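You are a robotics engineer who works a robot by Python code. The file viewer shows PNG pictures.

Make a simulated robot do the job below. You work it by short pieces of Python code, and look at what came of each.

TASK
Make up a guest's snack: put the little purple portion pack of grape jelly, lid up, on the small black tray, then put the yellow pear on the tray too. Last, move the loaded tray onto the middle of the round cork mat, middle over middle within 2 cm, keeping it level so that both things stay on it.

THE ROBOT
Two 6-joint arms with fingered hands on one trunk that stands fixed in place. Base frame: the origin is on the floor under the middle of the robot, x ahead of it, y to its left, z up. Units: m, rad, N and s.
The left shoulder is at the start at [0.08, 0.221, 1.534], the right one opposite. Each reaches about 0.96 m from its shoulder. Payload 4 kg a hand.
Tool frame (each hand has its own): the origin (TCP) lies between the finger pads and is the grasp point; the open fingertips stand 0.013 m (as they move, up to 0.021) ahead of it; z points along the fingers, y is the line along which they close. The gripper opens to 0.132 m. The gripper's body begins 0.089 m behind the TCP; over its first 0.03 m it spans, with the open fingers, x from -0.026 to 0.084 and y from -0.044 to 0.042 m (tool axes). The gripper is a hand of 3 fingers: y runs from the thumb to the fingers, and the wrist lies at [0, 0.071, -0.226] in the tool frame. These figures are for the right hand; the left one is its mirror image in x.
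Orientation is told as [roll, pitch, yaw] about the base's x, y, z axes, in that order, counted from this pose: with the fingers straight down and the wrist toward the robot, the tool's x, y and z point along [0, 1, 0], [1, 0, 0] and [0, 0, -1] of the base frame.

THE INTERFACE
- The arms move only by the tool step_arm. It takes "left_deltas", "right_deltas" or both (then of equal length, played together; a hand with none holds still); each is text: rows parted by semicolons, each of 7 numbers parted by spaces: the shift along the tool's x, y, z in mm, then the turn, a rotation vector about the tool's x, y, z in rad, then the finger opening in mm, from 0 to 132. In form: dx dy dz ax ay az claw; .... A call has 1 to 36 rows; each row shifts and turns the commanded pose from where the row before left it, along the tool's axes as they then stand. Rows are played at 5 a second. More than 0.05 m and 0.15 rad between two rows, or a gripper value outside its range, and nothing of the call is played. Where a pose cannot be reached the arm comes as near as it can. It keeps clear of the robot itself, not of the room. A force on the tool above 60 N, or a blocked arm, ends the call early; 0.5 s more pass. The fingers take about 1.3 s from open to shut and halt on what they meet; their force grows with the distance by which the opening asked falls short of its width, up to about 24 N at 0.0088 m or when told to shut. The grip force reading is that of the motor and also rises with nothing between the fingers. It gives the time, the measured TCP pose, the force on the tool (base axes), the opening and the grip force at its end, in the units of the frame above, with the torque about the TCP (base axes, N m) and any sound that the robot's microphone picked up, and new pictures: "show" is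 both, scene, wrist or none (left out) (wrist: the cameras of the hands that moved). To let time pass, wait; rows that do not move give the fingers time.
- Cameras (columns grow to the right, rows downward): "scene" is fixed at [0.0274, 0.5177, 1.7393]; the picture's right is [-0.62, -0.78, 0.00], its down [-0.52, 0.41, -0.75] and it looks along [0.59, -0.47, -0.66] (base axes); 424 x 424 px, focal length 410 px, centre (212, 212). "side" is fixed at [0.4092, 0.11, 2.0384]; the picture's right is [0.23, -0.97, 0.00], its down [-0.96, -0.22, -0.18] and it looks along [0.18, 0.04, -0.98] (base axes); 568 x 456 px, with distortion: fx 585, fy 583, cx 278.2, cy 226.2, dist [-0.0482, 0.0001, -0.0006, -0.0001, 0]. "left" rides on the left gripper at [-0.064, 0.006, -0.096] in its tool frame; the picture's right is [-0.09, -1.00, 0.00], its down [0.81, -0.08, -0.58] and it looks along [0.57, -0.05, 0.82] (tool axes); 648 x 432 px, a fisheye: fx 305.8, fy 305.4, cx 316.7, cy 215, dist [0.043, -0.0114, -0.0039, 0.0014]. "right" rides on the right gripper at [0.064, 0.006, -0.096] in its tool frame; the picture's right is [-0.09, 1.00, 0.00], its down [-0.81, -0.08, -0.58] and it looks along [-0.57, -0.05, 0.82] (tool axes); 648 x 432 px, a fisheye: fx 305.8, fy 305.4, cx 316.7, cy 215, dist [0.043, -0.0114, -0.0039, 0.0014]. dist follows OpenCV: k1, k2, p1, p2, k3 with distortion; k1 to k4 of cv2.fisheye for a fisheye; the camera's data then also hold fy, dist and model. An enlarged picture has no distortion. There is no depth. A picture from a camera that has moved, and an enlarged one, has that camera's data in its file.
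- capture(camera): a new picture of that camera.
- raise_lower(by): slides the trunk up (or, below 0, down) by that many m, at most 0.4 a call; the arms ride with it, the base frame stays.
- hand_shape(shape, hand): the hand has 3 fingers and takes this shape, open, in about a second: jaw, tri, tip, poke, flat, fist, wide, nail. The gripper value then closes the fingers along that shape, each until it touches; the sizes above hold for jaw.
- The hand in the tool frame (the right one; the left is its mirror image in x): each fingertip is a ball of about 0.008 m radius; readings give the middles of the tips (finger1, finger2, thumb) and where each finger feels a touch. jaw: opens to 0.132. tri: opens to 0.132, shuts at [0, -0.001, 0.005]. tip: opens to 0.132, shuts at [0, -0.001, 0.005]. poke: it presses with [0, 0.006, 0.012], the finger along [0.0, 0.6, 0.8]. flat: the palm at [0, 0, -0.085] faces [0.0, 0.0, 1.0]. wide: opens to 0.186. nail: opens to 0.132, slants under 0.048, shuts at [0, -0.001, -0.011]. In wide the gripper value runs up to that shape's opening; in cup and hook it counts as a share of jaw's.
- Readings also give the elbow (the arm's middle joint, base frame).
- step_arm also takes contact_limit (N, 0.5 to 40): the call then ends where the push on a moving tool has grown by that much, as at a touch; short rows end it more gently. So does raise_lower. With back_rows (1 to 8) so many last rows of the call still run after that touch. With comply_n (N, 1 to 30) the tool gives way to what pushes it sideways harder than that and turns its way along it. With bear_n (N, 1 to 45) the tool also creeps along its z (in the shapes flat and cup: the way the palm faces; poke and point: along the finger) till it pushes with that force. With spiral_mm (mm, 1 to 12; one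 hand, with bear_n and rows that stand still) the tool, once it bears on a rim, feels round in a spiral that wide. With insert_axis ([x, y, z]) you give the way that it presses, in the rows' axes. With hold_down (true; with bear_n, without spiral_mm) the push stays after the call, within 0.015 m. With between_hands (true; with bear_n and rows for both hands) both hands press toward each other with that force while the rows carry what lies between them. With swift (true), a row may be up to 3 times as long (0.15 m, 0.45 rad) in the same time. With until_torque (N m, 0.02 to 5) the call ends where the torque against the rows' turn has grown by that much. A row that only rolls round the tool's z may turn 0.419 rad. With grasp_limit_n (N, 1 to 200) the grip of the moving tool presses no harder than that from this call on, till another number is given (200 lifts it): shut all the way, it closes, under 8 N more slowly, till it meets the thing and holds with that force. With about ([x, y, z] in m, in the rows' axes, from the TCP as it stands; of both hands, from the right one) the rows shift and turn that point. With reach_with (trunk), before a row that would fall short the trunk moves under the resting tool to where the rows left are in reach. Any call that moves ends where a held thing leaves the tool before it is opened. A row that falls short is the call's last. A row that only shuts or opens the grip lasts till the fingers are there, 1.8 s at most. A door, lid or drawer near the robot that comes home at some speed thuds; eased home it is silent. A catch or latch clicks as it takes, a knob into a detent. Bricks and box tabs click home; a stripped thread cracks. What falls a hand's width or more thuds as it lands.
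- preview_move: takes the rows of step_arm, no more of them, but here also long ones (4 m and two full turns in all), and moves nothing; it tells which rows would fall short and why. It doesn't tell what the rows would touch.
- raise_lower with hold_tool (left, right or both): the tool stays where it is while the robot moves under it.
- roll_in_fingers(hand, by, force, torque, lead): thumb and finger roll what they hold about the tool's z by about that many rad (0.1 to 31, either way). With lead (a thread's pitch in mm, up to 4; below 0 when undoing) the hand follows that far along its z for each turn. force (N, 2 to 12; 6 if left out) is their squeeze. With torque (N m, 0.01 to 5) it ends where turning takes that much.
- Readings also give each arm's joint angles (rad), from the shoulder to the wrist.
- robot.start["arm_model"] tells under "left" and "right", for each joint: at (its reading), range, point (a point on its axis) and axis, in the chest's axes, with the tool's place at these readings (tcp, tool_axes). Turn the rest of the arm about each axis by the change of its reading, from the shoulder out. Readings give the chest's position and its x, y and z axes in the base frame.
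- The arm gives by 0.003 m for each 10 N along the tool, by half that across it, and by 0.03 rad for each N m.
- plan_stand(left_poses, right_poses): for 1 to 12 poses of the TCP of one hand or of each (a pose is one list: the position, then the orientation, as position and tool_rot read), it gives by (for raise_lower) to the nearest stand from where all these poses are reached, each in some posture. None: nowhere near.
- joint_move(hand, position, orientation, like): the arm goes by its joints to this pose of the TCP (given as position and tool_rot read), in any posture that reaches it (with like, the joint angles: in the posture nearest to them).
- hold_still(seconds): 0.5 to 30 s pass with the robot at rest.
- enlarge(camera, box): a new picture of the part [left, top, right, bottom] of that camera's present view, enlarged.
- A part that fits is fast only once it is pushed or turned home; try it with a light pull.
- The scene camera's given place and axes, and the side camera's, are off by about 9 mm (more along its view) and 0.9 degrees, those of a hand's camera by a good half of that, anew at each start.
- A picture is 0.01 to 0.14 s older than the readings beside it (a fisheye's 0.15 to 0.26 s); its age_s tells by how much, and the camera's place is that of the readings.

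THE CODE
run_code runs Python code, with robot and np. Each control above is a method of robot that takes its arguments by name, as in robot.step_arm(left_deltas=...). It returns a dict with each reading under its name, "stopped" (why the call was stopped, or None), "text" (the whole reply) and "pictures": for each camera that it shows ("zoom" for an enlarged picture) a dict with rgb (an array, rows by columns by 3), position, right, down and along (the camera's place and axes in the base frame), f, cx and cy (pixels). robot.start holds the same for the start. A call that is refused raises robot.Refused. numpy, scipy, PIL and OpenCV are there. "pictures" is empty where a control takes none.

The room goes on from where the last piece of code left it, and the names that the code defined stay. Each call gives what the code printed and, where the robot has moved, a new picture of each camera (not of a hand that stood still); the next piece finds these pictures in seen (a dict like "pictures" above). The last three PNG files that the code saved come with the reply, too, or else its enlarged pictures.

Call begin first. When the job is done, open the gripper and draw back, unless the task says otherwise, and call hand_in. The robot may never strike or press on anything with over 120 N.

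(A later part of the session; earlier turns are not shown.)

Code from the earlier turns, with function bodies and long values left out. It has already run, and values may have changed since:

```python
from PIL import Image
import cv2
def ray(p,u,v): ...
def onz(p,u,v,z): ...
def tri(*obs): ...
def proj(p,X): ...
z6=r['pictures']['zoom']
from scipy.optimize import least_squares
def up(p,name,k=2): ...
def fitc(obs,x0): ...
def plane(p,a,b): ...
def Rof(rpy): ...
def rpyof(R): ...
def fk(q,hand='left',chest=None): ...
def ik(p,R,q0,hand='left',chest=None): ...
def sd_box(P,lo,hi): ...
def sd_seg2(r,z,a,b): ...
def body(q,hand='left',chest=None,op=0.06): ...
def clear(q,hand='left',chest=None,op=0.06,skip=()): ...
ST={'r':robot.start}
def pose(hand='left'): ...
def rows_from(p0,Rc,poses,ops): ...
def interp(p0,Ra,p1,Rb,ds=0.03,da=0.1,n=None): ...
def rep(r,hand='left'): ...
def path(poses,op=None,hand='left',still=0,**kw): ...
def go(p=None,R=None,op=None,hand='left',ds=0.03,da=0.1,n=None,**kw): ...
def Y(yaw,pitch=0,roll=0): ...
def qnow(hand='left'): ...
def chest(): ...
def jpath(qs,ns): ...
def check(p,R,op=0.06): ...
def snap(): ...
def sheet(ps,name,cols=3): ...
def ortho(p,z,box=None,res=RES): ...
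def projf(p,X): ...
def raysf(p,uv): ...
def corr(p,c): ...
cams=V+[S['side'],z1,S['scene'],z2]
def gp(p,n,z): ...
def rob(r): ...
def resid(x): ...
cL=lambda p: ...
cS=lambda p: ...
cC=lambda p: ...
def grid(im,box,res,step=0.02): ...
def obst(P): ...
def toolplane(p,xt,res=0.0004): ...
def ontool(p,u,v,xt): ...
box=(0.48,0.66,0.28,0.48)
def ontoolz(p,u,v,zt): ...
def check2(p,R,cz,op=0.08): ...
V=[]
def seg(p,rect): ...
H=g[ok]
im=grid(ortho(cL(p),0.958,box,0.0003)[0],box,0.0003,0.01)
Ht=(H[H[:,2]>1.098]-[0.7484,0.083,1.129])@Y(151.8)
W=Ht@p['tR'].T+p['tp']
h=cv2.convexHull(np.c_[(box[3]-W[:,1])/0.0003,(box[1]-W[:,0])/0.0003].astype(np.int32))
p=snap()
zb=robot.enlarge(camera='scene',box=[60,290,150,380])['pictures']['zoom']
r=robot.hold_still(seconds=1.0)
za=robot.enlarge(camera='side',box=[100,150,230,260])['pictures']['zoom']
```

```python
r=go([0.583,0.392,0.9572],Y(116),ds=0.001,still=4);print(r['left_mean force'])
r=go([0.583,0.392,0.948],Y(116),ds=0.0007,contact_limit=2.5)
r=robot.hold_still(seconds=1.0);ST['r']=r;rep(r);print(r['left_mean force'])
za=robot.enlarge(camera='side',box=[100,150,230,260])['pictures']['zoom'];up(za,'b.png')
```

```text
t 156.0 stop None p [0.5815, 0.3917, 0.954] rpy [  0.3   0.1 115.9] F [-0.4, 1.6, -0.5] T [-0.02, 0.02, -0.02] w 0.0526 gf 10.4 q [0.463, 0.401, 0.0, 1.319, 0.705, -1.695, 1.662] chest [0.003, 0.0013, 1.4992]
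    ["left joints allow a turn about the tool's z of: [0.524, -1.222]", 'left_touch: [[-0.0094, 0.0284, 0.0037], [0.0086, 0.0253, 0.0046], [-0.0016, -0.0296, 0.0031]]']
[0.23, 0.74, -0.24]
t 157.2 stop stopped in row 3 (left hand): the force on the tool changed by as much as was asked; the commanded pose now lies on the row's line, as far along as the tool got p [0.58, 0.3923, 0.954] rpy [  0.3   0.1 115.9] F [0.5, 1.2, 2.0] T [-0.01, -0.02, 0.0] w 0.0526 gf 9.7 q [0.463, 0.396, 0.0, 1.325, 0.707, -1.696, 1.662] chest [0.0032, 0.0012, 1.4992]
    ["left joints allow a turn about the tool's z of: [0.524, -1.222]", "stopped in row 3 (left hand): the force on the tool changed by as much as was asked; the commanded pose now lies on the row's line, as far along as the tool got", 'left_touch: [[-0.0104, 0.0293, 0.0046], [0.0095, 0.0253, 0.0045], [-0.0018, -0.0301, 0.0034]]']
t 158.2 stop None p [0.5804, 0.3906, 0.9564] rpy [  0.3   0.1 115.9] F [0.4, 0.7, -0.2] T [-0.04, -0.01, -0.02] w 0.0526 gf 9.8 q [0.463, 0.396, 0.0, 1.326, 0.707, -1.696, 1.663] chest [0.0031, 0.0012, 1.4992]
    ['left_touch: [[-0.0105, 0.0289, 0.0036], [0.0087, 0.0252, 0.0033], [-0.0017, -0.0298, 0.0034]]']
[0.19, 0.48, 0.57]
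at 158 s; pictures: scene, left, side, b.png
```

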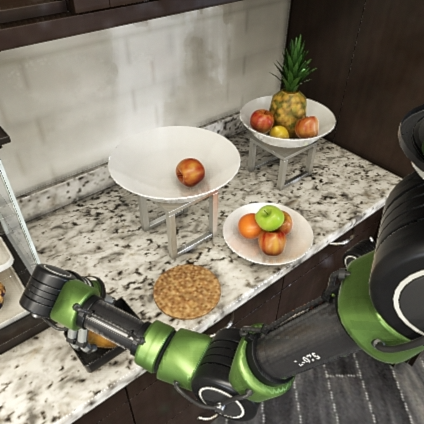

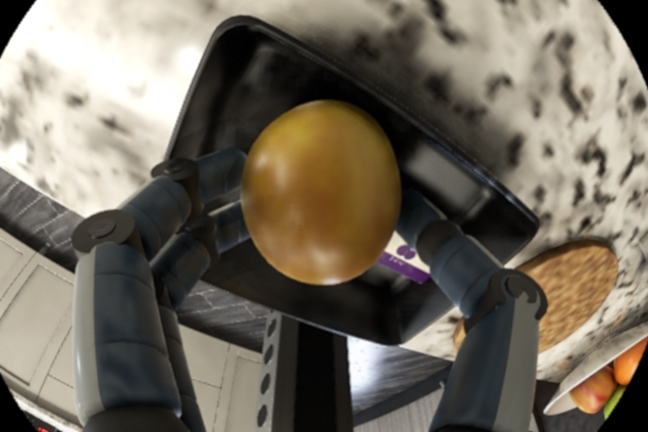

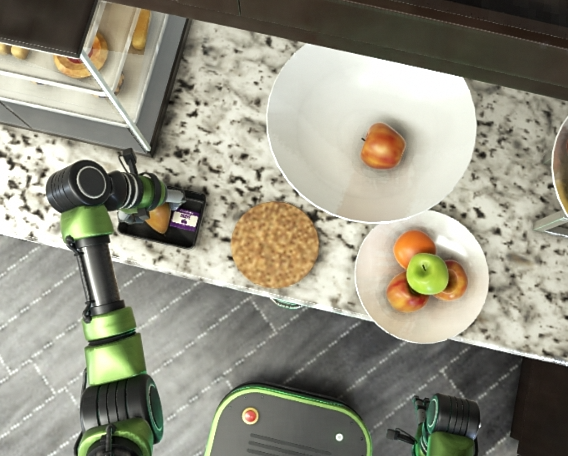

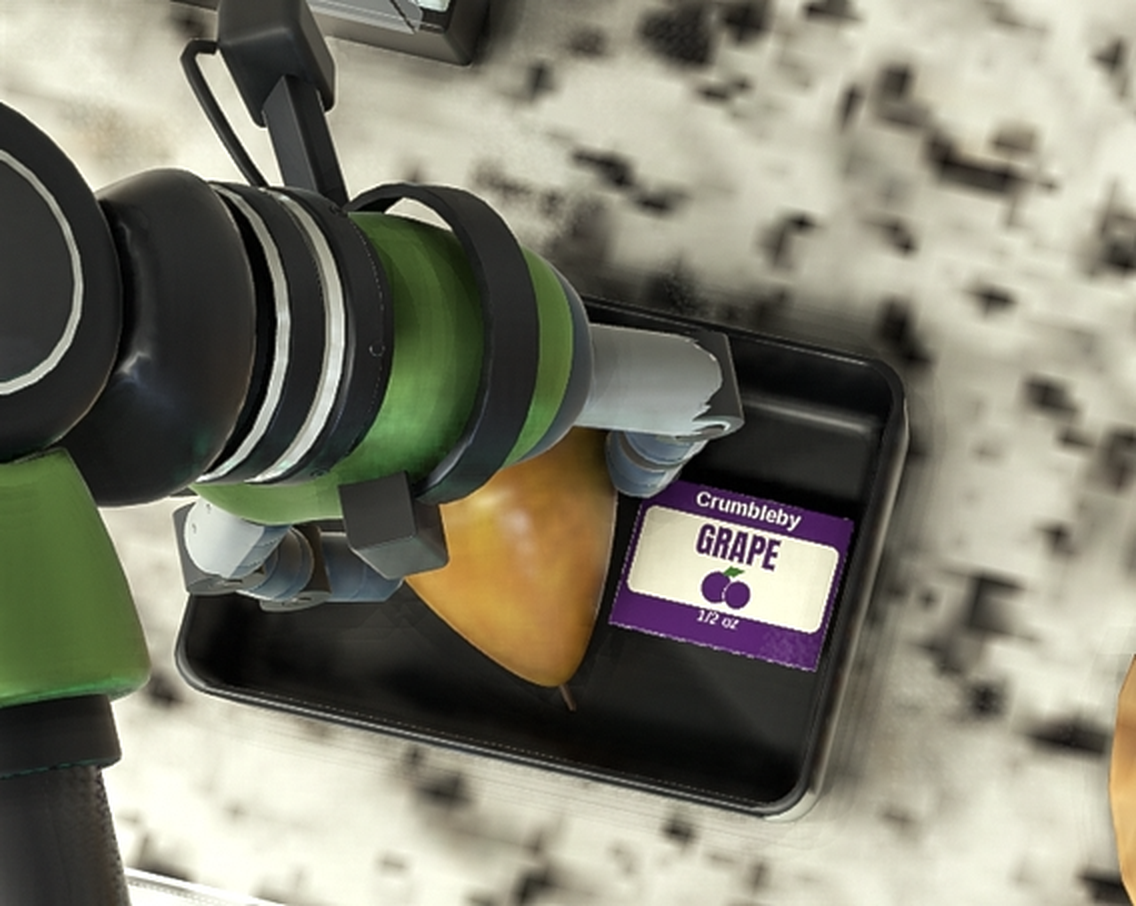

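```python
r=go([0.5808,0.3912,0.9562],Y(116),op=62,still=6);print(r['left_mean force'])
p1=snap()
r=go([0.5808,0.3912,0.964],Y(116),op=66,ds=0.002,still=1)
r=go([0.5808,0.3912,0.972],Y(116),op=78,ds=0.002,still=1)
r=go([0.578,0.388,1.02],Y(116),ds=0.008,still=2)
p=snap();sheet([p1,p],'a.png',2)
za=robot.enlarge(camera='side',box=[100,150,230,260])['pictures']['zoom'];up(za,'b.png')
```

```text
t 159.7 stop None p [0.5814, 0.3919, 0.9546] rpy [  0.   -0.2 116.4] F [-0.4, -1.0, -0.3] T [0.01, -0.01, 0.05] w 0.06 gf 0.0 q [0.463, 0.393, 0.0, 1.333, 0.702, -1.688, 1.667] chest [0.003, 0.001, 1.4992]
    ["left joints allow a turn about the tool's z of: [0.524, -1.222]", 'left_touch: [[-0.0143, 0.0554, -0.0051], -, -]']
[-0.24, -0.41, -0.03]
t 161.7 stop None p [0.5803, 0.3899, 0.9631] rpy [ -0.2   0.2 115.9] F [-0.9, 0.4, -0.2] T [-0.02, -0.02, 0.0] w 0.0657 gf 0.0 q [0.464, 0.391, 0.0, 1.36, 0.712, -1.71, 1.676] chest [0.003, 0.0011, 1.4992]
    ["left joints allow a turn about the tool's z of: [0.524, -1.222]"]
t 163.1 stop None p [0.582, 0.3919, 0.9739] rpy [  0.1  -0.2 115.9] F [-0.1, 0.6, -0.1] T [-0.01, -0.01, -0.02] w 0.0761 gf 0.1 q [0.463, 0.4, 0.0, 1.377, 0.707, -1.733, 1.695] chest [0.003, 0.0011, 1.4992]
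    ["left joints allow a turn about the tool's z of: [0.524, -1.222]"]
t 164.7 stop None p [0.5768, 0.3889, 1.0195] rpy [ -0.2   0.3 115.9] F [-0.9, -0.5, 0.1] T [0.0, -0.02, 0.03] w 0.0764 gf 0.0 q [0.463, 0.4, 0.0, 1.506, 0.733, -1.827, 1.78] chest [0.0029, 0.0011, 1.4992]
    ["left joints allow a turn about the tool's z of: [0.349, -1.222]"]
at 165 s; pictures: scene, left, side, a.png, b.png
```

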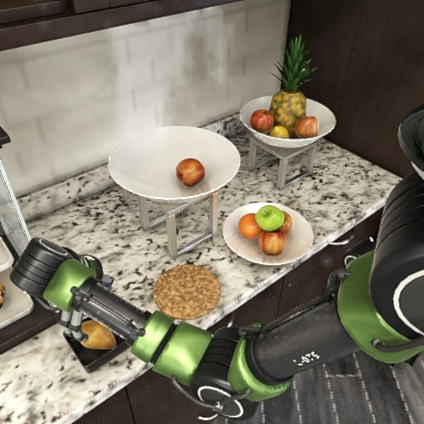

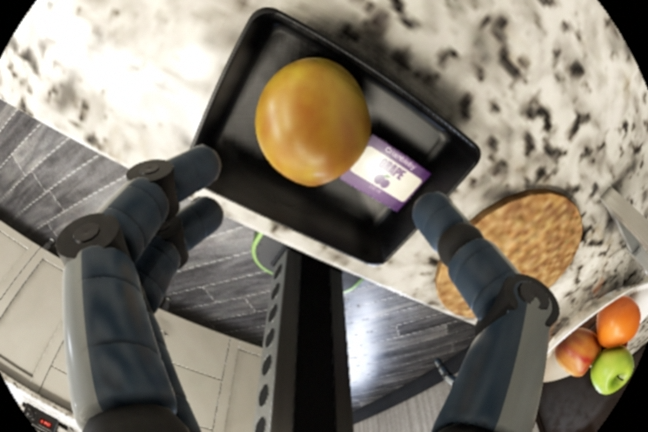

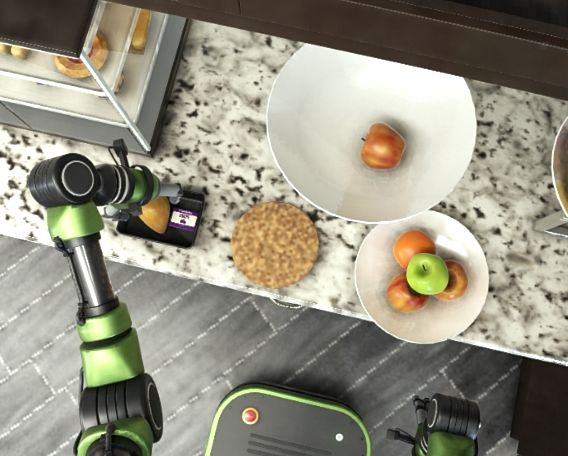

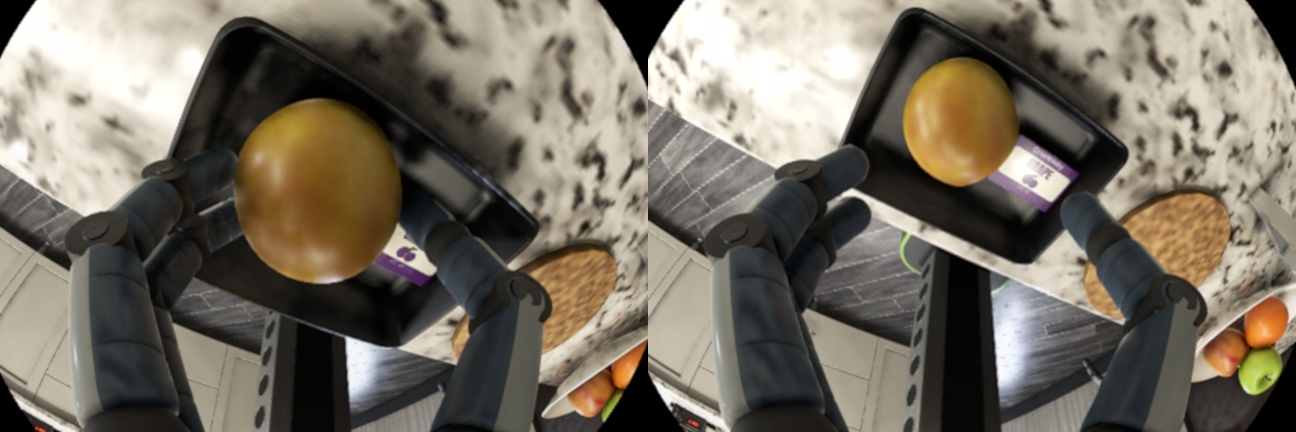

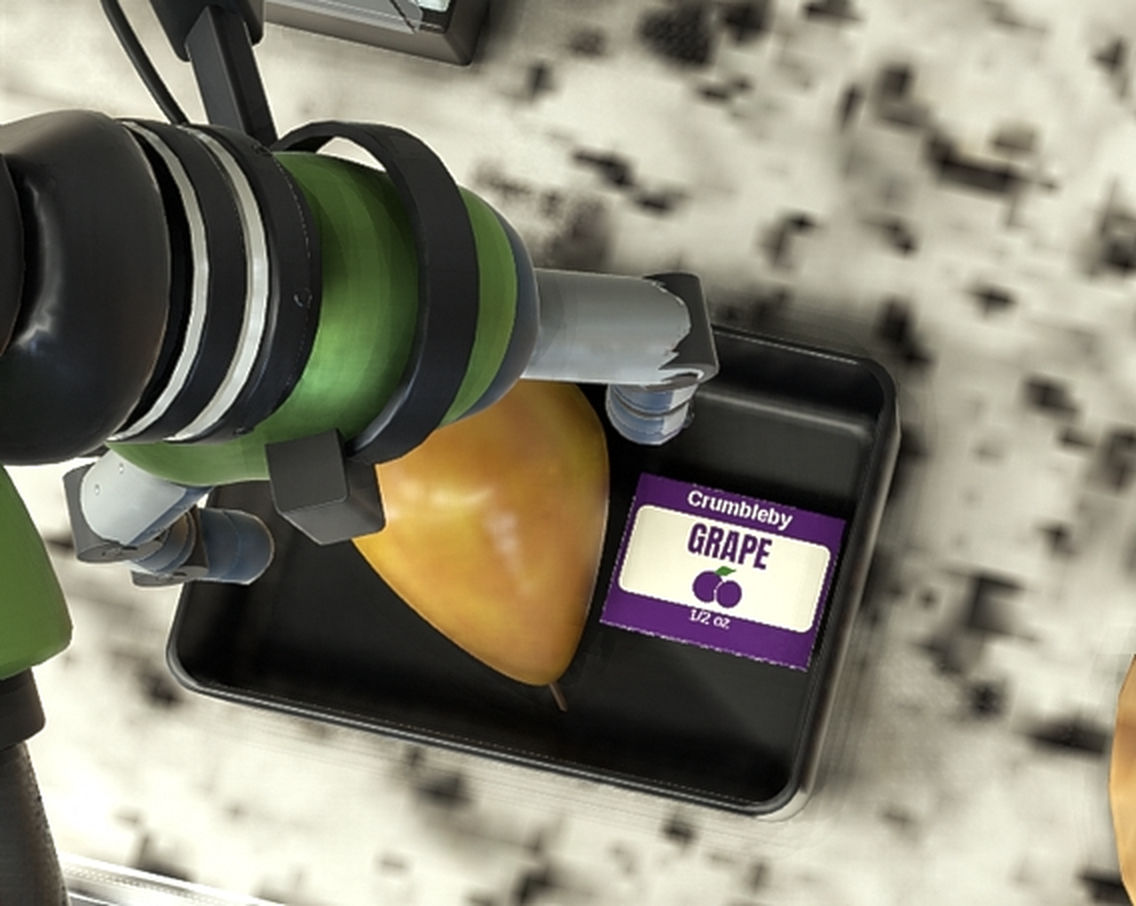

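```python
def matpts(p,seed):
    hsv=cv2.cvtColor(cv2.GaussianBlur(p['rgb'],(0,0),0.8),cv2.COLOR_RGB2HSV)
    m=((hsv[...,1]>85)&(hsv[...,0]>8)&(hsv[...,0]<24)&(hsv[...,2]>105)).astype(np.uint8)
    m=cv2.morphologyEx(m,cv2.MORPH_CLOSE,np.ones((5,5),np.uint8));m=cv2.morphologyEx(m,cv2.MORPH_OPEN,np.ones((5,5),np.uint8))
    n,l=cv2.connectedComponents(m);k=l[seed[1],seed[0]]
    c=max(cv2.findContours((l==k).astype(np.uint8),cv2.RETR_EXTERNAL,cv2.CHAIN_APPROX_NONE)[0],key=len)[:,0]
    return c[::max(1,len(c)//60)]
mv=[(cS(z6),(284,226)),(cL(cams[0]),(350,310)),(cL(cams[1]),(280,295)),(cL(cams[3]),(283,310)),(cL(V[0]),(250,100)),(cL(cams[4]),(330,240))]
obs=[(p_,u,v) for p_,sd_ in mv for u,v in matpts(p_,sd_)]
def fm(x): return np.array([np.linalg.norm(onz(p_,u,v,x[2])[:2]-x[:2])-x[3] for p_,u,v in obs])
s=least_squares(fm,[0.57,0.153,0.926,0.08],loss='cauchy',f_scale=0.001);print(s.x,np.median(np.abs(s.fun)));MAT=s.x
for P,yaw in [([0.574,0.384,1.02],181),([0.574,0.384,0.948],181),([0.574,0.384,0.98],181),([0.572,0.28,0.98],168),([0.57,0.16,0.98],160),([0.57,0.16,0.955],160),([0.57,0.16,0.955],163),([0.57,0.16,1.04],160)]: check(P,Y(yaw),0.11)
r=go([0.574,0.384,1.025],Y(150),op=132,ds=0.01,da=0.07)
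r=go([0.574,0.384,1.02],Y(181),ds=0.01,da=0.07,still=2)
p=snap()
Image.fromarray(grid(ortho(cL(p),0.958,box,0.0003)[0],box,0.0003,0.01)).save('a.png')
```

```text
[0.5701 0.154  0.9275 0.0841] 0.0008951573740749313
ik [ 0.36  0.23  0.    1.75  0.23 -1.32  2.81] 0.0 {'case': (0.056, 'knuckle')}
ik [ 0.36  0.19  0.    1.59  0.24 -1.13  2.76] 0.0 {'counter': (0.015, 'tip'), 'case': (0.056, 'knuckle')}
ik [ 0.36  0.21  0.    1.66  0.23 -1.21  2.79] 0.0 {'counter': (0.047, 'tip'), 'case': (0.056, 'knuckle')}
ik [ 0.17  0.14  0.    1.75  0.25 -1.24  2.76] 0.0 {'counter': (0.047, 'tip')}
ik [-0.09  0.13  0.    1.76  0.18 -1.22  2.88] 0.0 {'counter': (0.047, 'tip'), 'bowl': (0.04, 'flange'), 'stand': (0.039, 'knuckle')}
ik [-0.09  0.12  0.    1.7   0.18 -1.15  2.87] 0.0 {'counter': (0.022, 'tip'), 'bowl': (0.049, 'flange'), 'stand': (0.039, 'knuckle')}
ik [-0.1   0.12  0.    1.7   0.14 -1.14  2.93] 0.0 {'counter': (0.022, 'tip'), 'bowl': (0.049, 'flange'), 'stand': (0.039, 'knuckle')}
ik [-0.09  0.18  0.    1.88  0.17 -1.38  2.91] 0.0 {'bowl': (0.015, 'palm'), 'stand': (0.039, 'knuckle')}
t 167.6 stop None p [0.5744, 0.3829, 1.0243] rpy [  0.1   0.1 150.2] F [-0.4, 0.4, -0.5] T [0.03, 0.01, -0.02] w 0.1309 gf 0.0 q [0.431, 0.293, 0.0, 1.684, 0.553, -1.531, 2.295] chest [0.0028, 0.0011, 1.4992]
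    ["left joints allow a turn about the tool's z of: [0.873, -0.698]"]
t 169.8 stop None p [0.5741, 0.3833, 1.0203] rpy [  -0.2   -0.1 -178.9] F [-0.2, 0.5, 0.1] T [0.01, -0.02, 0.0] w 0.1309 gf 0.1 q [0.365, 0.232, 0.0, 1.759, 0.223, -1.325, 2.815] chest [0.0028, 0.0009, 1.4992]
    ["left joints allow a turn about the tool's z of: [1.396, -0.175]"]
at 170 s; pictures: scene, left, side, a.png
```

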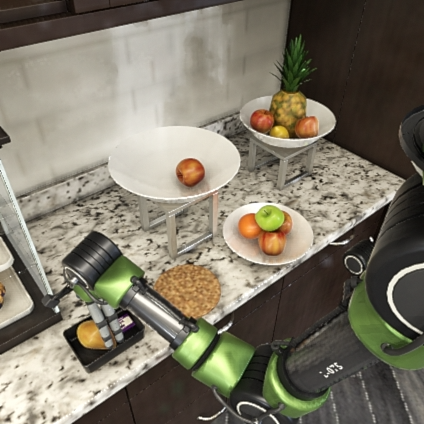

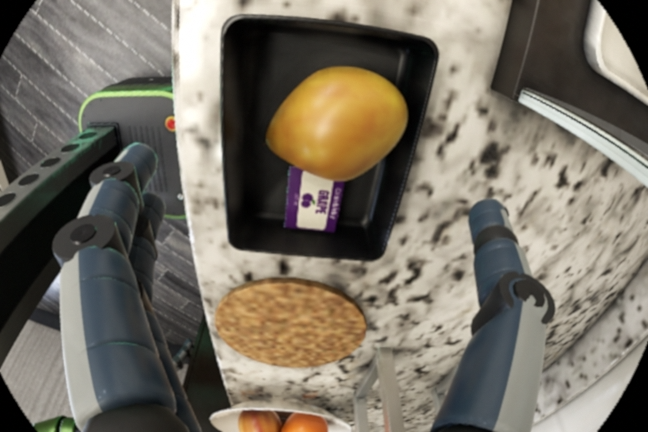

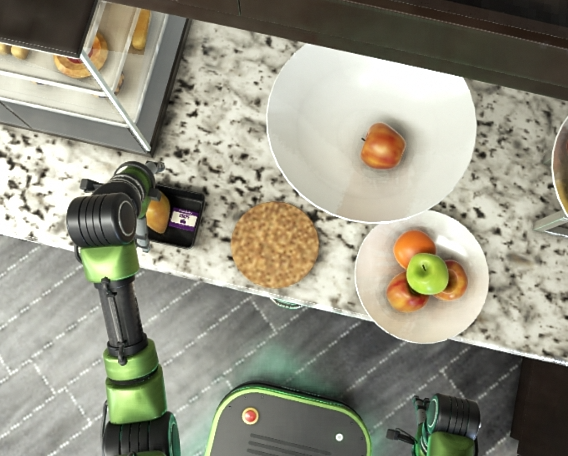

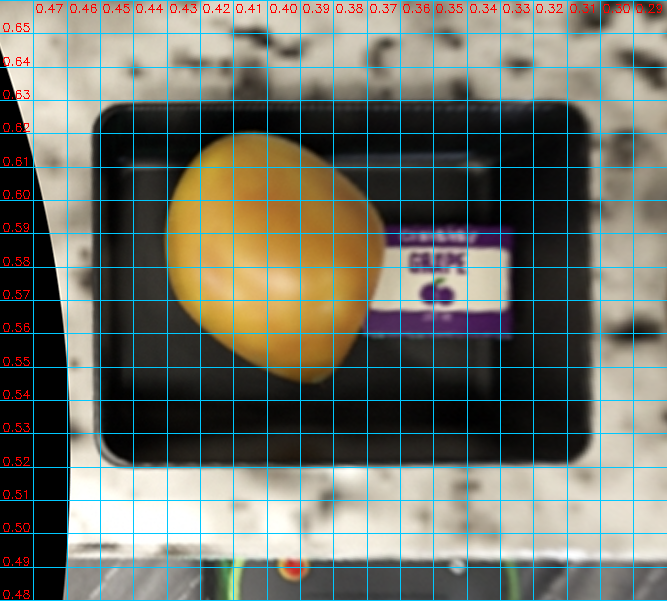

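```python
r=go([0.5752,0.387,0.98],Y(180.3),ds=0.008,still=1)
r=go([0.5752,0.387,0.947],Y(180.3),ds=0.004,contact_limit=3,still=2)
p1=snap()
if not r['stopped']:
    r=go(op=116,still=3)
    r=go(op=0,still=8,grasp_limit_n=15);print(r['left_fingertips'],r['left_mean force'])
p=snap();sheet([p1,p],'a.png',2)
```

```text
t 172.0 stop None p [0.5733, 0.3875, 0.9821] rpy [  -0.2   -0.1 -180. ] F [0.5, 0.0, -0.7] T [0.03, 0.02, -0.02] w 0.1309 gf 0.1 q [0.374, 0.211, 0.0, 1.669, 0.248, -1.227, 2.763] chest [0.0027, 0.0009, 1.4992]
    ["left joints allow a turn about the tool's z of: [1.571, -0.175]"]
t 174.4 stop None p [0.5763, 0.3873, 0.9471] rpy [   0.1   -0.1 -179.6] F [0.1, 0.8, 0.0] T [-0.06, 0.01, -0.01] w 0.1309 gf 0.0 q [0.374, 0.204, 0.0, 1.574, 0.26, -1.126, 2.744] chest [0.0027, 0.0009, 1.4992]
    ["left joints allow a turn about the tool's z of: [1.745, -0.175]"]
t 176.3 stop None p [0.5763, 0.3873, 0.9471] rpy [   0.1   -0.1 -179.6] F [0.0, -0.5, -0.6] T [-0.02, 0.01, 0.01] w 0.1169 gf 0.1 q [0.374, 0.204, 0.0, 1.574, 0.26, -1.126, 2.744] chest [0.0027, 0.0009, 1.4992]
    ["left joints allow a turn about the tool's z of: [1.745, -0.175]"]
t 178.9 stop None p [0.5764, 0.3874, 0.9466] rpy [   0.1   -0.2 -179.6] F [-0.7, 0.3, -0.3] T [0.01, 0.1, 0.01] w 0.1029 gf 14.9 q [0.374, 0.204, 0.0, 1.573, 0.26, -1.127, 2.744] chest [0.0029, 0.001, 1.4992]
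    ["left joints allow a turn about the tool's z of: [1.745, -0.175]", 'left_touch: [[-0.0119, 0.0555, 0.0054], [0.0119, 0.0542, 0.0048], [0.0, -0.0527, -0.0139]]']
[[-0.0123, 0.0615, 0.0052], [0.0123, 0.0605, 0.0052], [0.0001, -0.0593, 0.0042]] [0.15, 0.14, -0.11]
at 179 s; pictures: scene, left, side, a.png
```

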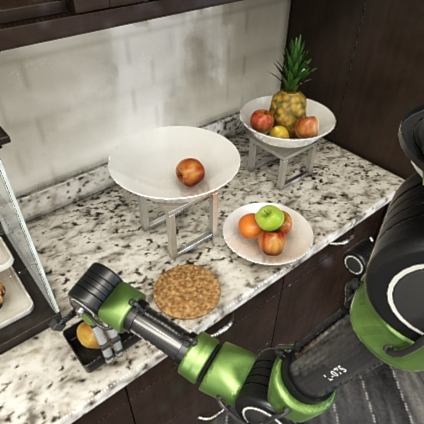

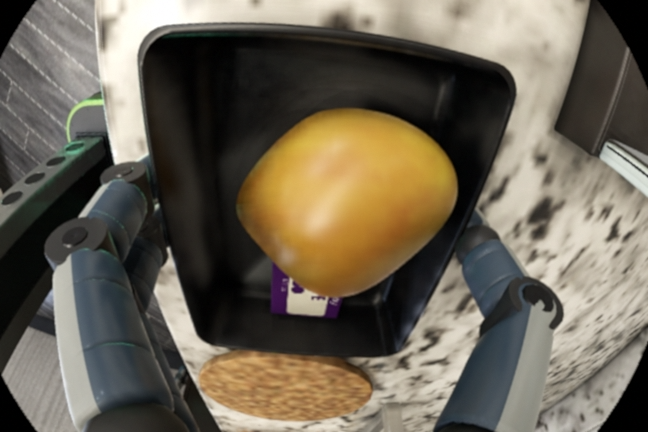

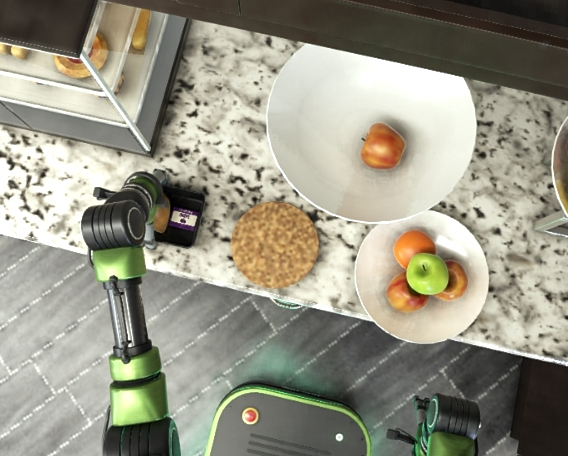

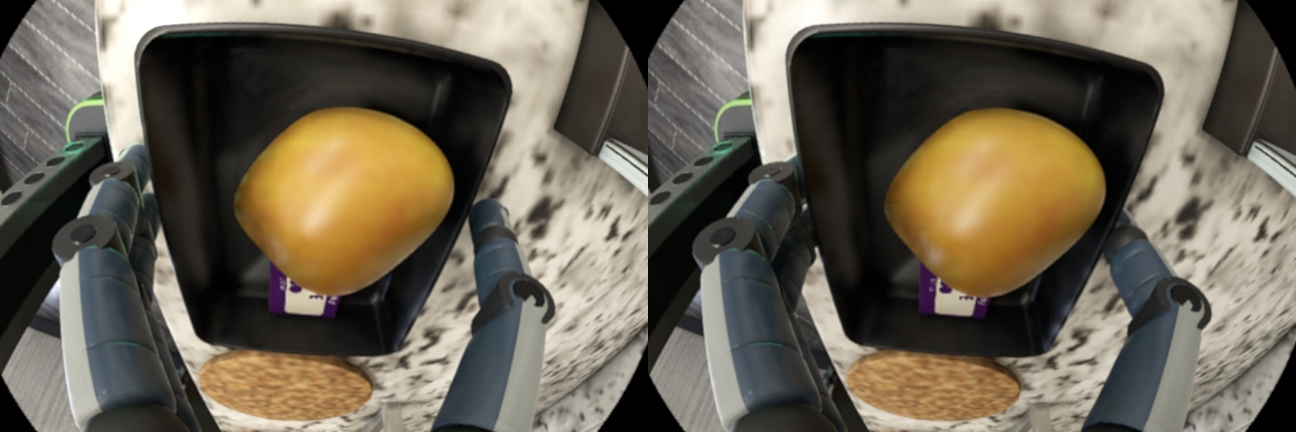

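```python
G0=p
r=go([0.5764,0.3874,0.957],Y(180.4),ds=0.001,still=4);print(r['left_mean force'],r['left_fingertips'])
p=snap()
a=cv2.cvtColor(G0['rgb'],cv2.COLOR_RGB2GRAY);b=cv2.cvtColor(p['rgb'],cv2.COLOR_RGB2GRAY)
Image.fromarray(np.dstack([a,b,b])).resize((1296,864),Image.LANCZOS).save('a.png')
```

```text
t 182.5 stop None p [0.5756, 0.3869, 0.9553] rpy [   0.1   -0.1 -179.6] F [0.3, -0.2, -3.3] T [0.03, 0.01, -0.03] w 0.103 gf 14.8 q [0.372, 0.204, 0.0, 1.6, 0.255, -1.15, 2.752] chest [0.003, 0.0011, 1.4992]
    ["left joints allow a turn about the tool's z of: [1.745, -0.175]", 'left_touch: [[-0.0119, 0.0552, 0.0052], [0.0121, 0.0553, 0.0048], [0.0002, -0.053, -0.0138]]']
[0.11, -0.01, -2.85] [[-0.0123, 0.0615, 0.0052], [0.0123, 0.0605, 0.0052], [0.0001, -0.0593, 0.0042]]
at 183 s; pictures: scene, left, side, a.png
```

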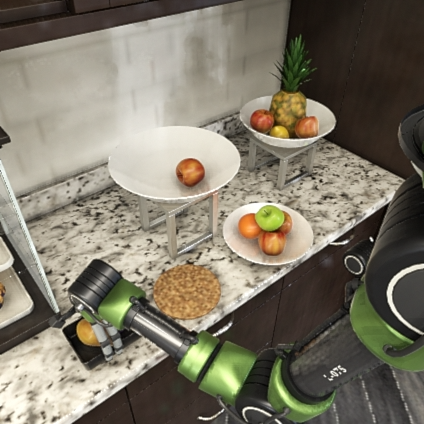

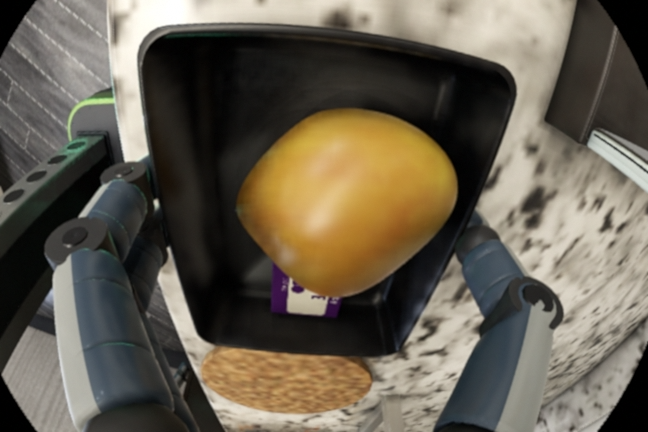

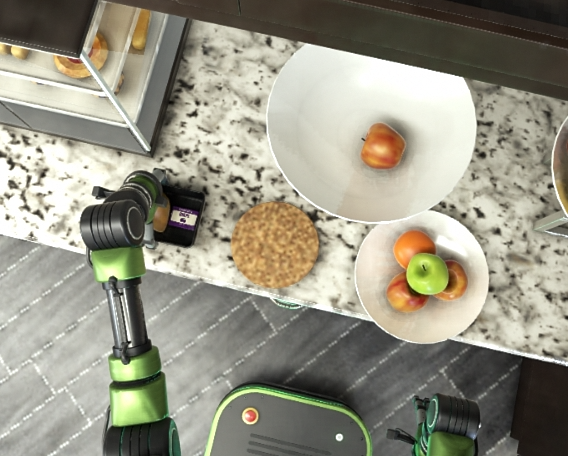

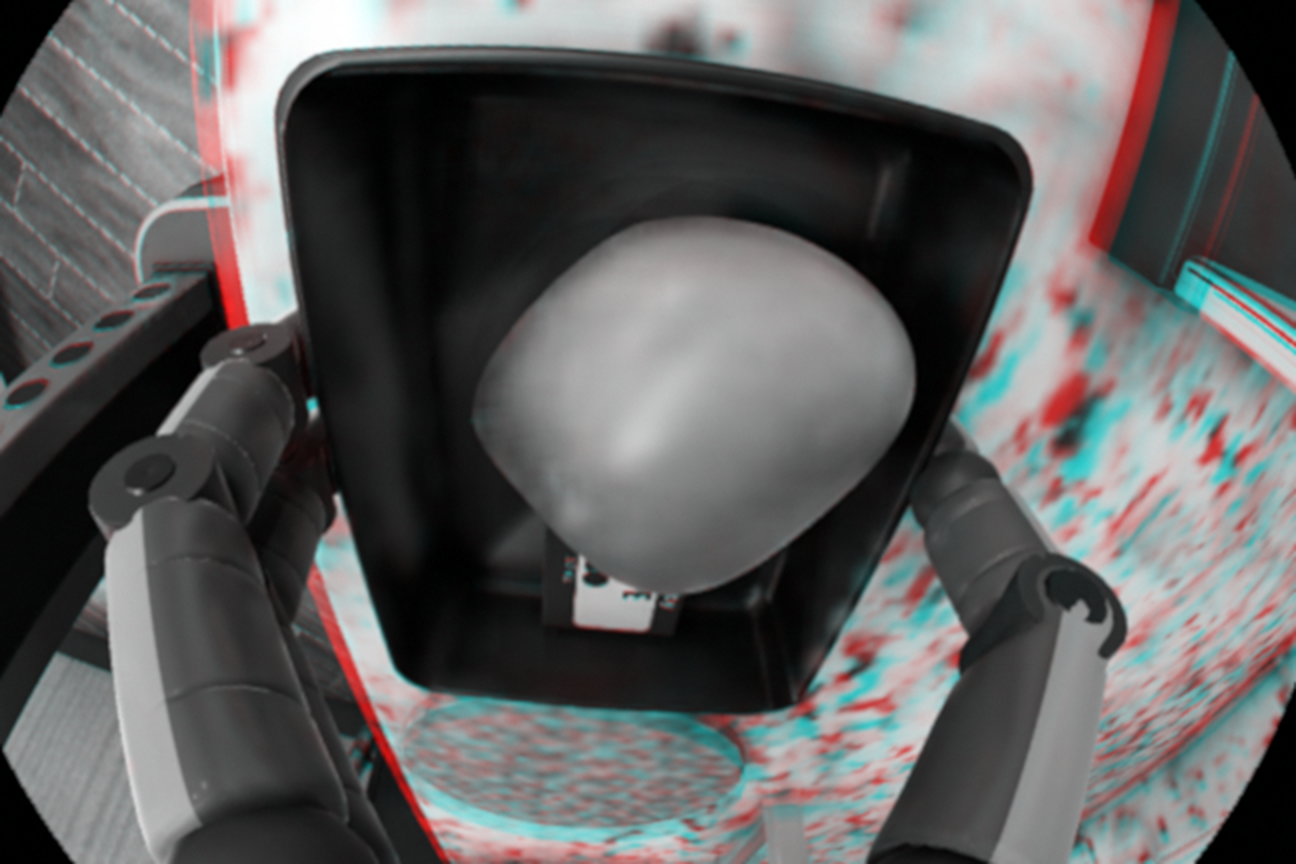

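```python
im=ortho(cL(G0),0.958,box,0.0003)[0];Image.fromarray(grid(im,box,0.0003,0.01)).save('a.png')
OFF=G0['tR'].T@(np.array([0.5757,0.3778,G0['tp'][2]])-G0['tp']);print(OFF)
r=go([0.5756,0.387,0.977],Y(180.4),ds=0.003,still=1)
YF=162;TG=np.r_[MAT[:2],0.977]-Y(YF)@OFF;print(TG)
p0,Ra=pose();n=34
ts=[(1-np.cos(np.pi*k/n))/2 for k in range(1,n+1)]
poses=[(p0+(TG-p0)*t,Y(180.4+(YF-180.4)*t)) for t in ts]
pv=robot.preview_move(left_deltas=rows_from(p0,Ra,poses,[0]*n))['text'];print(pv)
if pv.startswith('every row is in reach'):
    r=path(poses,still=2)
p=snap()
b=cv2.cvtColor(p['rgb'],cv2.COLOR_RGB2GRAY)
Image.fromarray(np.dstack([a,b,b])).save('b.png')
```

```text
[0.0096 0.0008 0.    ]
t 185.0 stop None p [0.5768, 0.3867, 0.978] rpy [   0.1    0.1 -179.6] F [0.7, -0.6, -2.2] T [-0.01, -0.01, 0.01] w 0.103 gf 14.9 q [0.372, 0.213, 0.0, 1.653, 0.25, -1.21, 2.77] chest [0.003, 0.0011, 1.4992]
    ["left joints allow a turn about the tool's z of: [1.571, -0.175]", 'left_touch: [[-0.0121, 0.0551, 0.0054], [0.012, 0.0546, 0.0052], [-0.0003, -0.0528, -0.0143]]']
[0.5738 0.1629 0.977 ]
every row is in reach
left fingertips at the last pose, as now bent (base frame): [[0.521, 0.194, 0.971], [0.513, 0.171, 0.971], [0.631, 0.145, 0.973]]
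t 192.3 stop None p [0.5745, 0.1625, 0.9764] rpy [  0.    0.1 162.3] F [0.8, -0.2, -3.0] T [0.05, 0.01, -0.03] w 0.1037 gf 14.9 q [-0.086, 0.141, 0.0, 1.749, 0.154, -1.204, 2.913] chest [0.0028, -0.0013, 1.4996]
    ["left joints allow a turn about the tool's z of: [1.571, 0.0]", 'left_touch: [[-0.0122, 0.055, 0.0047], [0.0121, 0.0548, 0.0049], [0.0003, -0.0533, -0.0137]]']
at 193 s; pictures: scene, left, side, a.png, b.png
```

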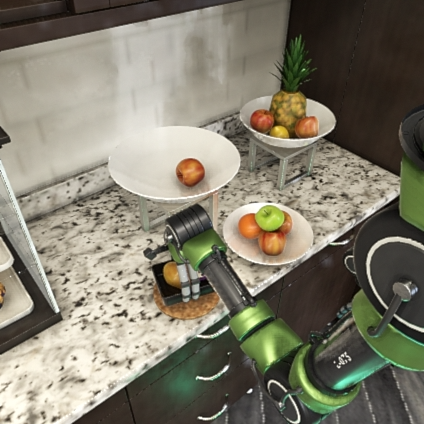

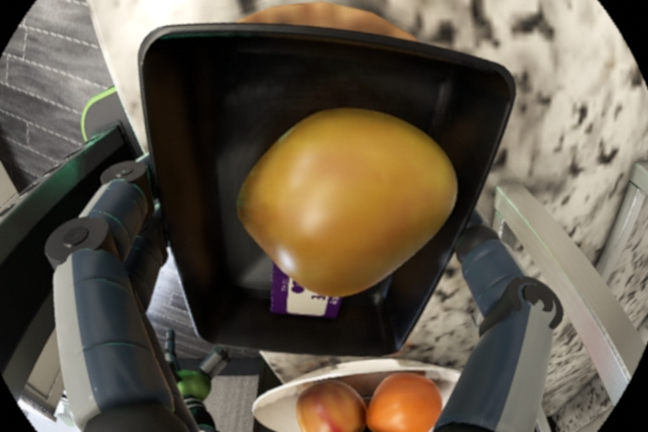

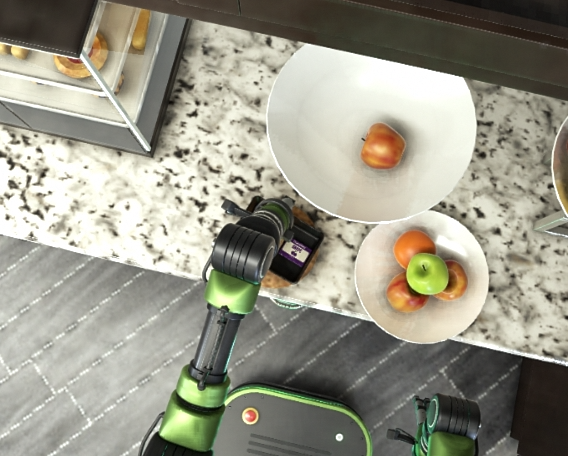

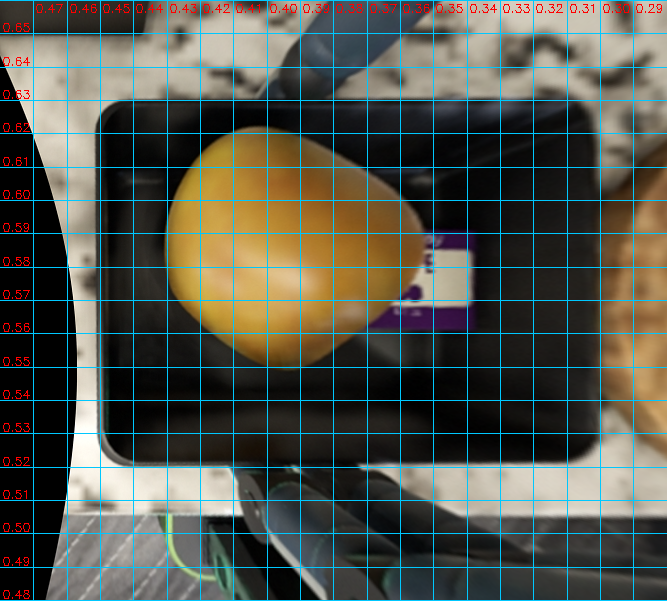

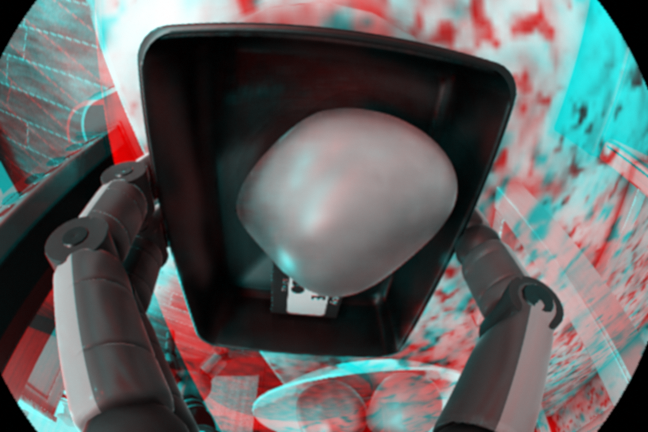

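```python
TG2=TG+[0.0004,0.001,0]
r=go([TG2[0],TG2[1],0.964],Y(YF),ds=0.002,contact_limit=3,still=1)
if not r['stopped']:
    r=go([TG2[0],TG2[1],0.945],Y(YF),ds=0.0008,contact_limit=4)
r=robot.hold_still(seconds=1.0);ST['r']=r;rep(r);print(r['left_mean force'])
za=robot.enlarge(camera='side',box=[210,180,340,310])['pictures']['zoom'];up(za,'b.png')
zb=robot.enlarge(camera='scene',box=[135,235,235,335])['pictures']['zoom'];up(zb,'a.png')
```

```text
t 194.6 stop None p [0.5746, 0.1635, 0.9655] rpy [ -0.1   0.  161.7] F [0.0, -0.2, -3.9] T [0.0, 0.02, -0.01] w 0.1037 gf 14.5 q [-0.082, 0.136, 0.0, 1.719, 0.164, -1.175, 2.896] chest [0.0028, -0.0013, 1.4996]
    ["left joints allow a turn about the tool's z of: [1.571, 0.0]", 'left_touch: [[-0.0122, 0.0544, 0.0045], [0.0118, 0.0556, 0.005], [0.0005, -0.0531, -0.0141]]']
t 198.3 stop stopped in row 16 (left hand): the force on the tool changed by as much as was asked; the commanded pose now lies on the row's line, as far along as the tool got p [0.5754, 0.165, 0.9562] rpy [ -0.1  -0.1 161.7] F [-0.4, -1.0, 0.5] T [0.03, 0.07, 0.01] w 0.1037 gf 14.7 q [-0.079, 0.134, 0.0, 1.693, 0.168, -1.148, 2.889] chest [0.0025, -0.0016, 1.4996]
    ["left joints allow a turn about the tool's z of: [1.745, 0.0]", "stopped in row 16 (left hand): the force on the tool changed by as much as was asked; the commanded pose now lies on the row's line, as far along as the tool got", 'left_touch: [[-0.0124, 0.0554, 0.0049], [0.0116, 0.0546, 0.0049], [0.0001, -0.053, -0.0146]]']
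t 199.3 stop None p [0.5751, 0.1647, 0.9562] rpy [ -0.1  -0.1 161.7] F [0.0, 0.1, 0.1] T [0.01, 0.04, 0.02] w 0.1037 gf 15.2 q [-0.079, 0.133, 0.0, 1.695, 0.166, -1.148, 2.889] chest [0.0026, -0.0014, 1.4996]
    ['left_touch: [[-0.0121, 0.0544, 0.0045], [0.0123, 0.0548, 0.0049], [-0.0002, -0.0531, -0.0141]]']
[0.15, -0.21, -0.7]
at 199 s; pictures: scene, left, side, b.png, a.png
```

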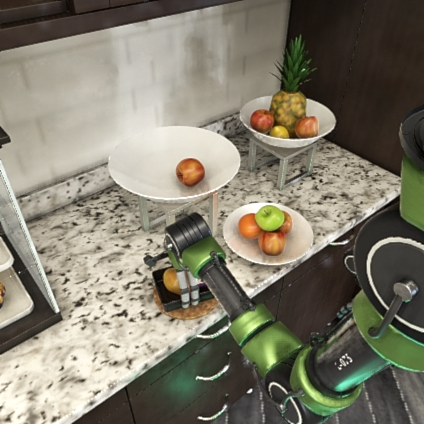

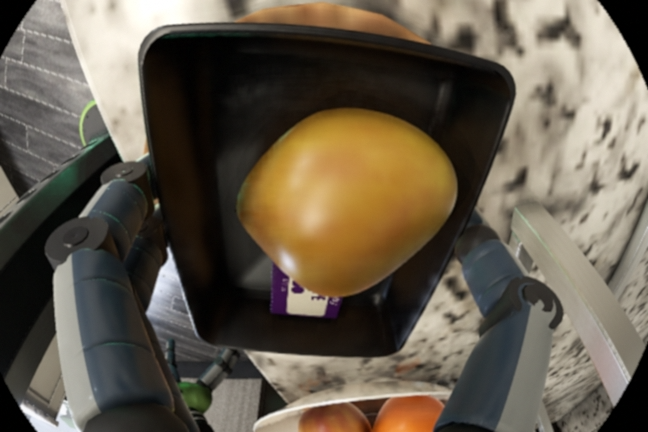

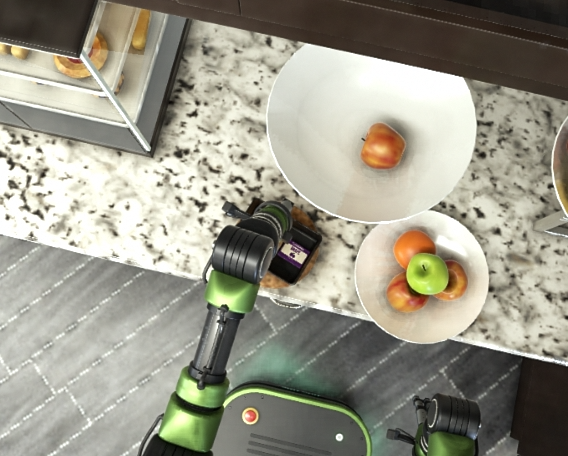

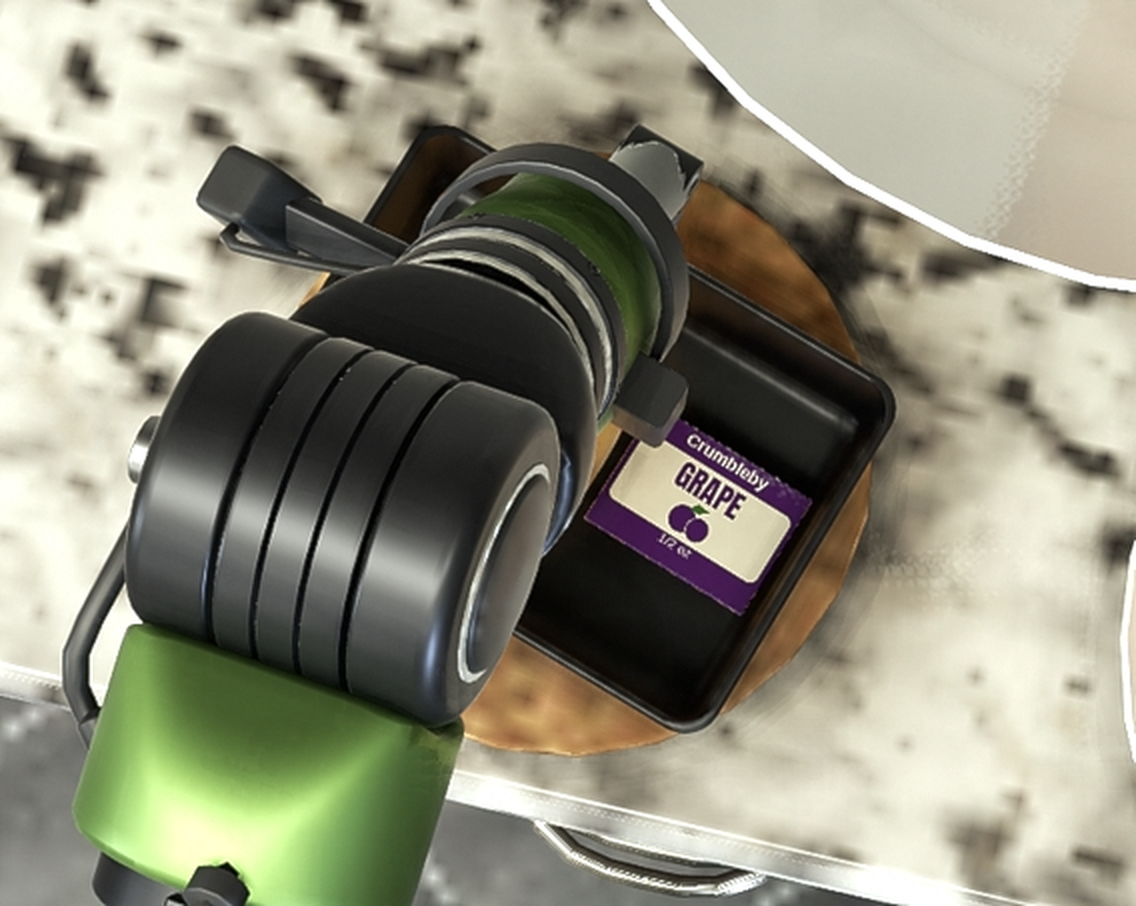

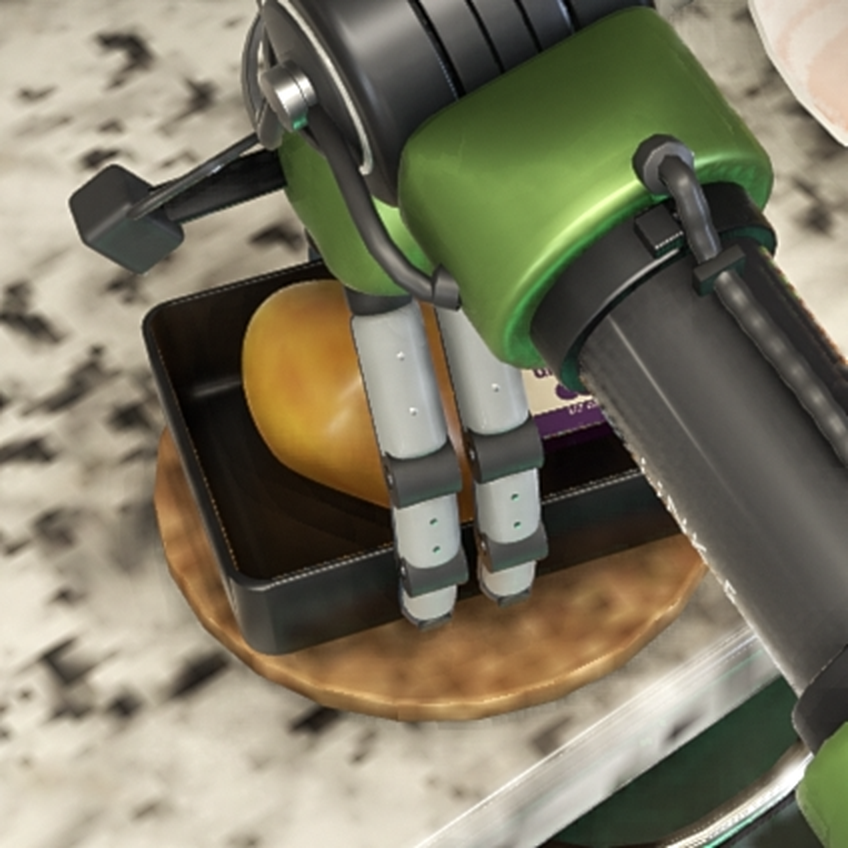

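```python
r=go([0.5751,0.1647,0.9557],Y(161.7),still=1)
r=go(op=130,still=6)
r=go([0.5751,0.1647,0.985],Y(161.7),ds=0.004,contact_limit=4)
if not r['stopped']:
    check([0.568,0.168,1.02],Y(161),0.13)
    r=go([0.568,0.168,1.02],Y(161),ds=0.006,still=1)
    pA=snap()
    r=go([0.53,0.25,1.07],Y(155),ds=0.015)
    r=go([0.50,0.40,1.10],Y(155),ds=0.02,still=1)
za=robot.enlarge(camera='side',box=[210,180,340,310])['pictures']['zoom']
zb=robot.enlarge(camera='scene',box=[135,235,235,335])['pictures']['zoom'];up(zb,'a.png');up(za,'b.png')
bx=(0.45,0.69,0.03,0.28)
def mark(im):
    c=(int((bx[3]-MAT[1])/0.0004),int((bx[1]-MAT[0])/0.0004));cv2.drawMarker(im,c,(255,0,255),0,20,1);return im
Image.fromarray(np.hstack([mark(grid(ortho(q,0.9665,bx,0.0004)[0],bx,0.0004)) for q in (cS(za),cL(pA))])).save('c.png')
```

```text
t 199.8 stop None p [0.5751, 0.1647, 0.9562] rpy [ -0.1  -0.1 161.7] F [0.0, -0.4, -0.8] T [0.0, 0.05, -0.01] w 0.1037 gf 15.1 q [-0.079, 0.133, 0.0, 1.695, 0.166, -1.148, 2.889] chest [0.0026, -0.0014, 1.4996]
    ["left joints allow a turn about the tool's z of: [1.745, 0.0]", 'left_touch: [[-0.0112, 0.0549, 0.0055], [0.0117, 0.0549, 0.0044], [0.0012, -0.0535, -0.0141]]']
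t 202.2 stop None p [0.575, 0.164, 0.9556] rpy [ -0.1   0.  161.7] F [0.1, 0.2, -0.3] T [-0.01, 0.03, 0.01] w 0.1301 gf 0.0 q [-0.08, 0.131, 0.0, 1.695, 0.168, -1.145, 2.889] chest [0.0024, -0.0014, 1.4996]
    ["left joints allow a turn about the tool's z of: [1.745, 0.0]"]
t 204.3 stop None p [0.5748, 0.1658, 0.9848] rpy [ -0.1   0.  161.7] F [-0.4, 0.3, 0.3] T [0.0, 0.0, 0.01] w 0.1301 gf 0.0 q [-0.079, 0.147, 0.0, 1.765, 0.162, -1.229, 2.901] chest [0.0024, -0.0014, 1.4996]
    ["left joints allow a turn about the tool's z of: [1.571, 0.0]"]
ik [-0.07  0.16  0.    1.85  0.17 -1.33  2.9 ] 0.0 {'bowl': (0.028, 'palm'), 'stand': (0.035, 'tip')}
t 206.0 stop None p [0.5681, 0.1672, 1.0196] rpy [  0.2   0.5 161.3] F [0.8, 0.1, -0.3] T [0.01, 0.0, -0.02] w 0.1301 gf 0.0 q [-0.072, 0.148, 0.0, 1.864, 0.173, -1.325, 2.904] chest [0.0024, -0.0013, 1.4996]
    ["left joints allow a turn about the tool's z of: [1.396, 0.0]"]
t 208.5 stop None p [0.5302, 0.2504, 1.0695] rpy [  0.   -0.2 154.9] F [-0.4, 0.2, -0.3] T [0.0, 0.0, 0.01] w 0.1301 gf 0.0 q [0.154, 0.133, 0.0, 2.044, 0.365, -1.567, 2.667] chest [0.0022, 0.0009, 1.4994]
    ["left joints allow a turn about the tool's z of: [0.873, -0.349]"]
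t 210.7 stop None p [0.4985, 0.3992, 1.1] rpy [  0.   -0.3 155. ] F [-0.5, -0.9, -0.7] T [-0.02, -0.04, 0.01] w 0.1301 gf 0.0 q [0.531, 0.223, 0.0, 2.026, 0.567, -1.77, 2.429] chest [0.0024, 0.0012, 1.4994]
    ["left joints allow a turn about the tool's z of: [0.524, -0.698]"]
at 211 s; pictures: scene, left, side, a.png, b.png, c.png
```

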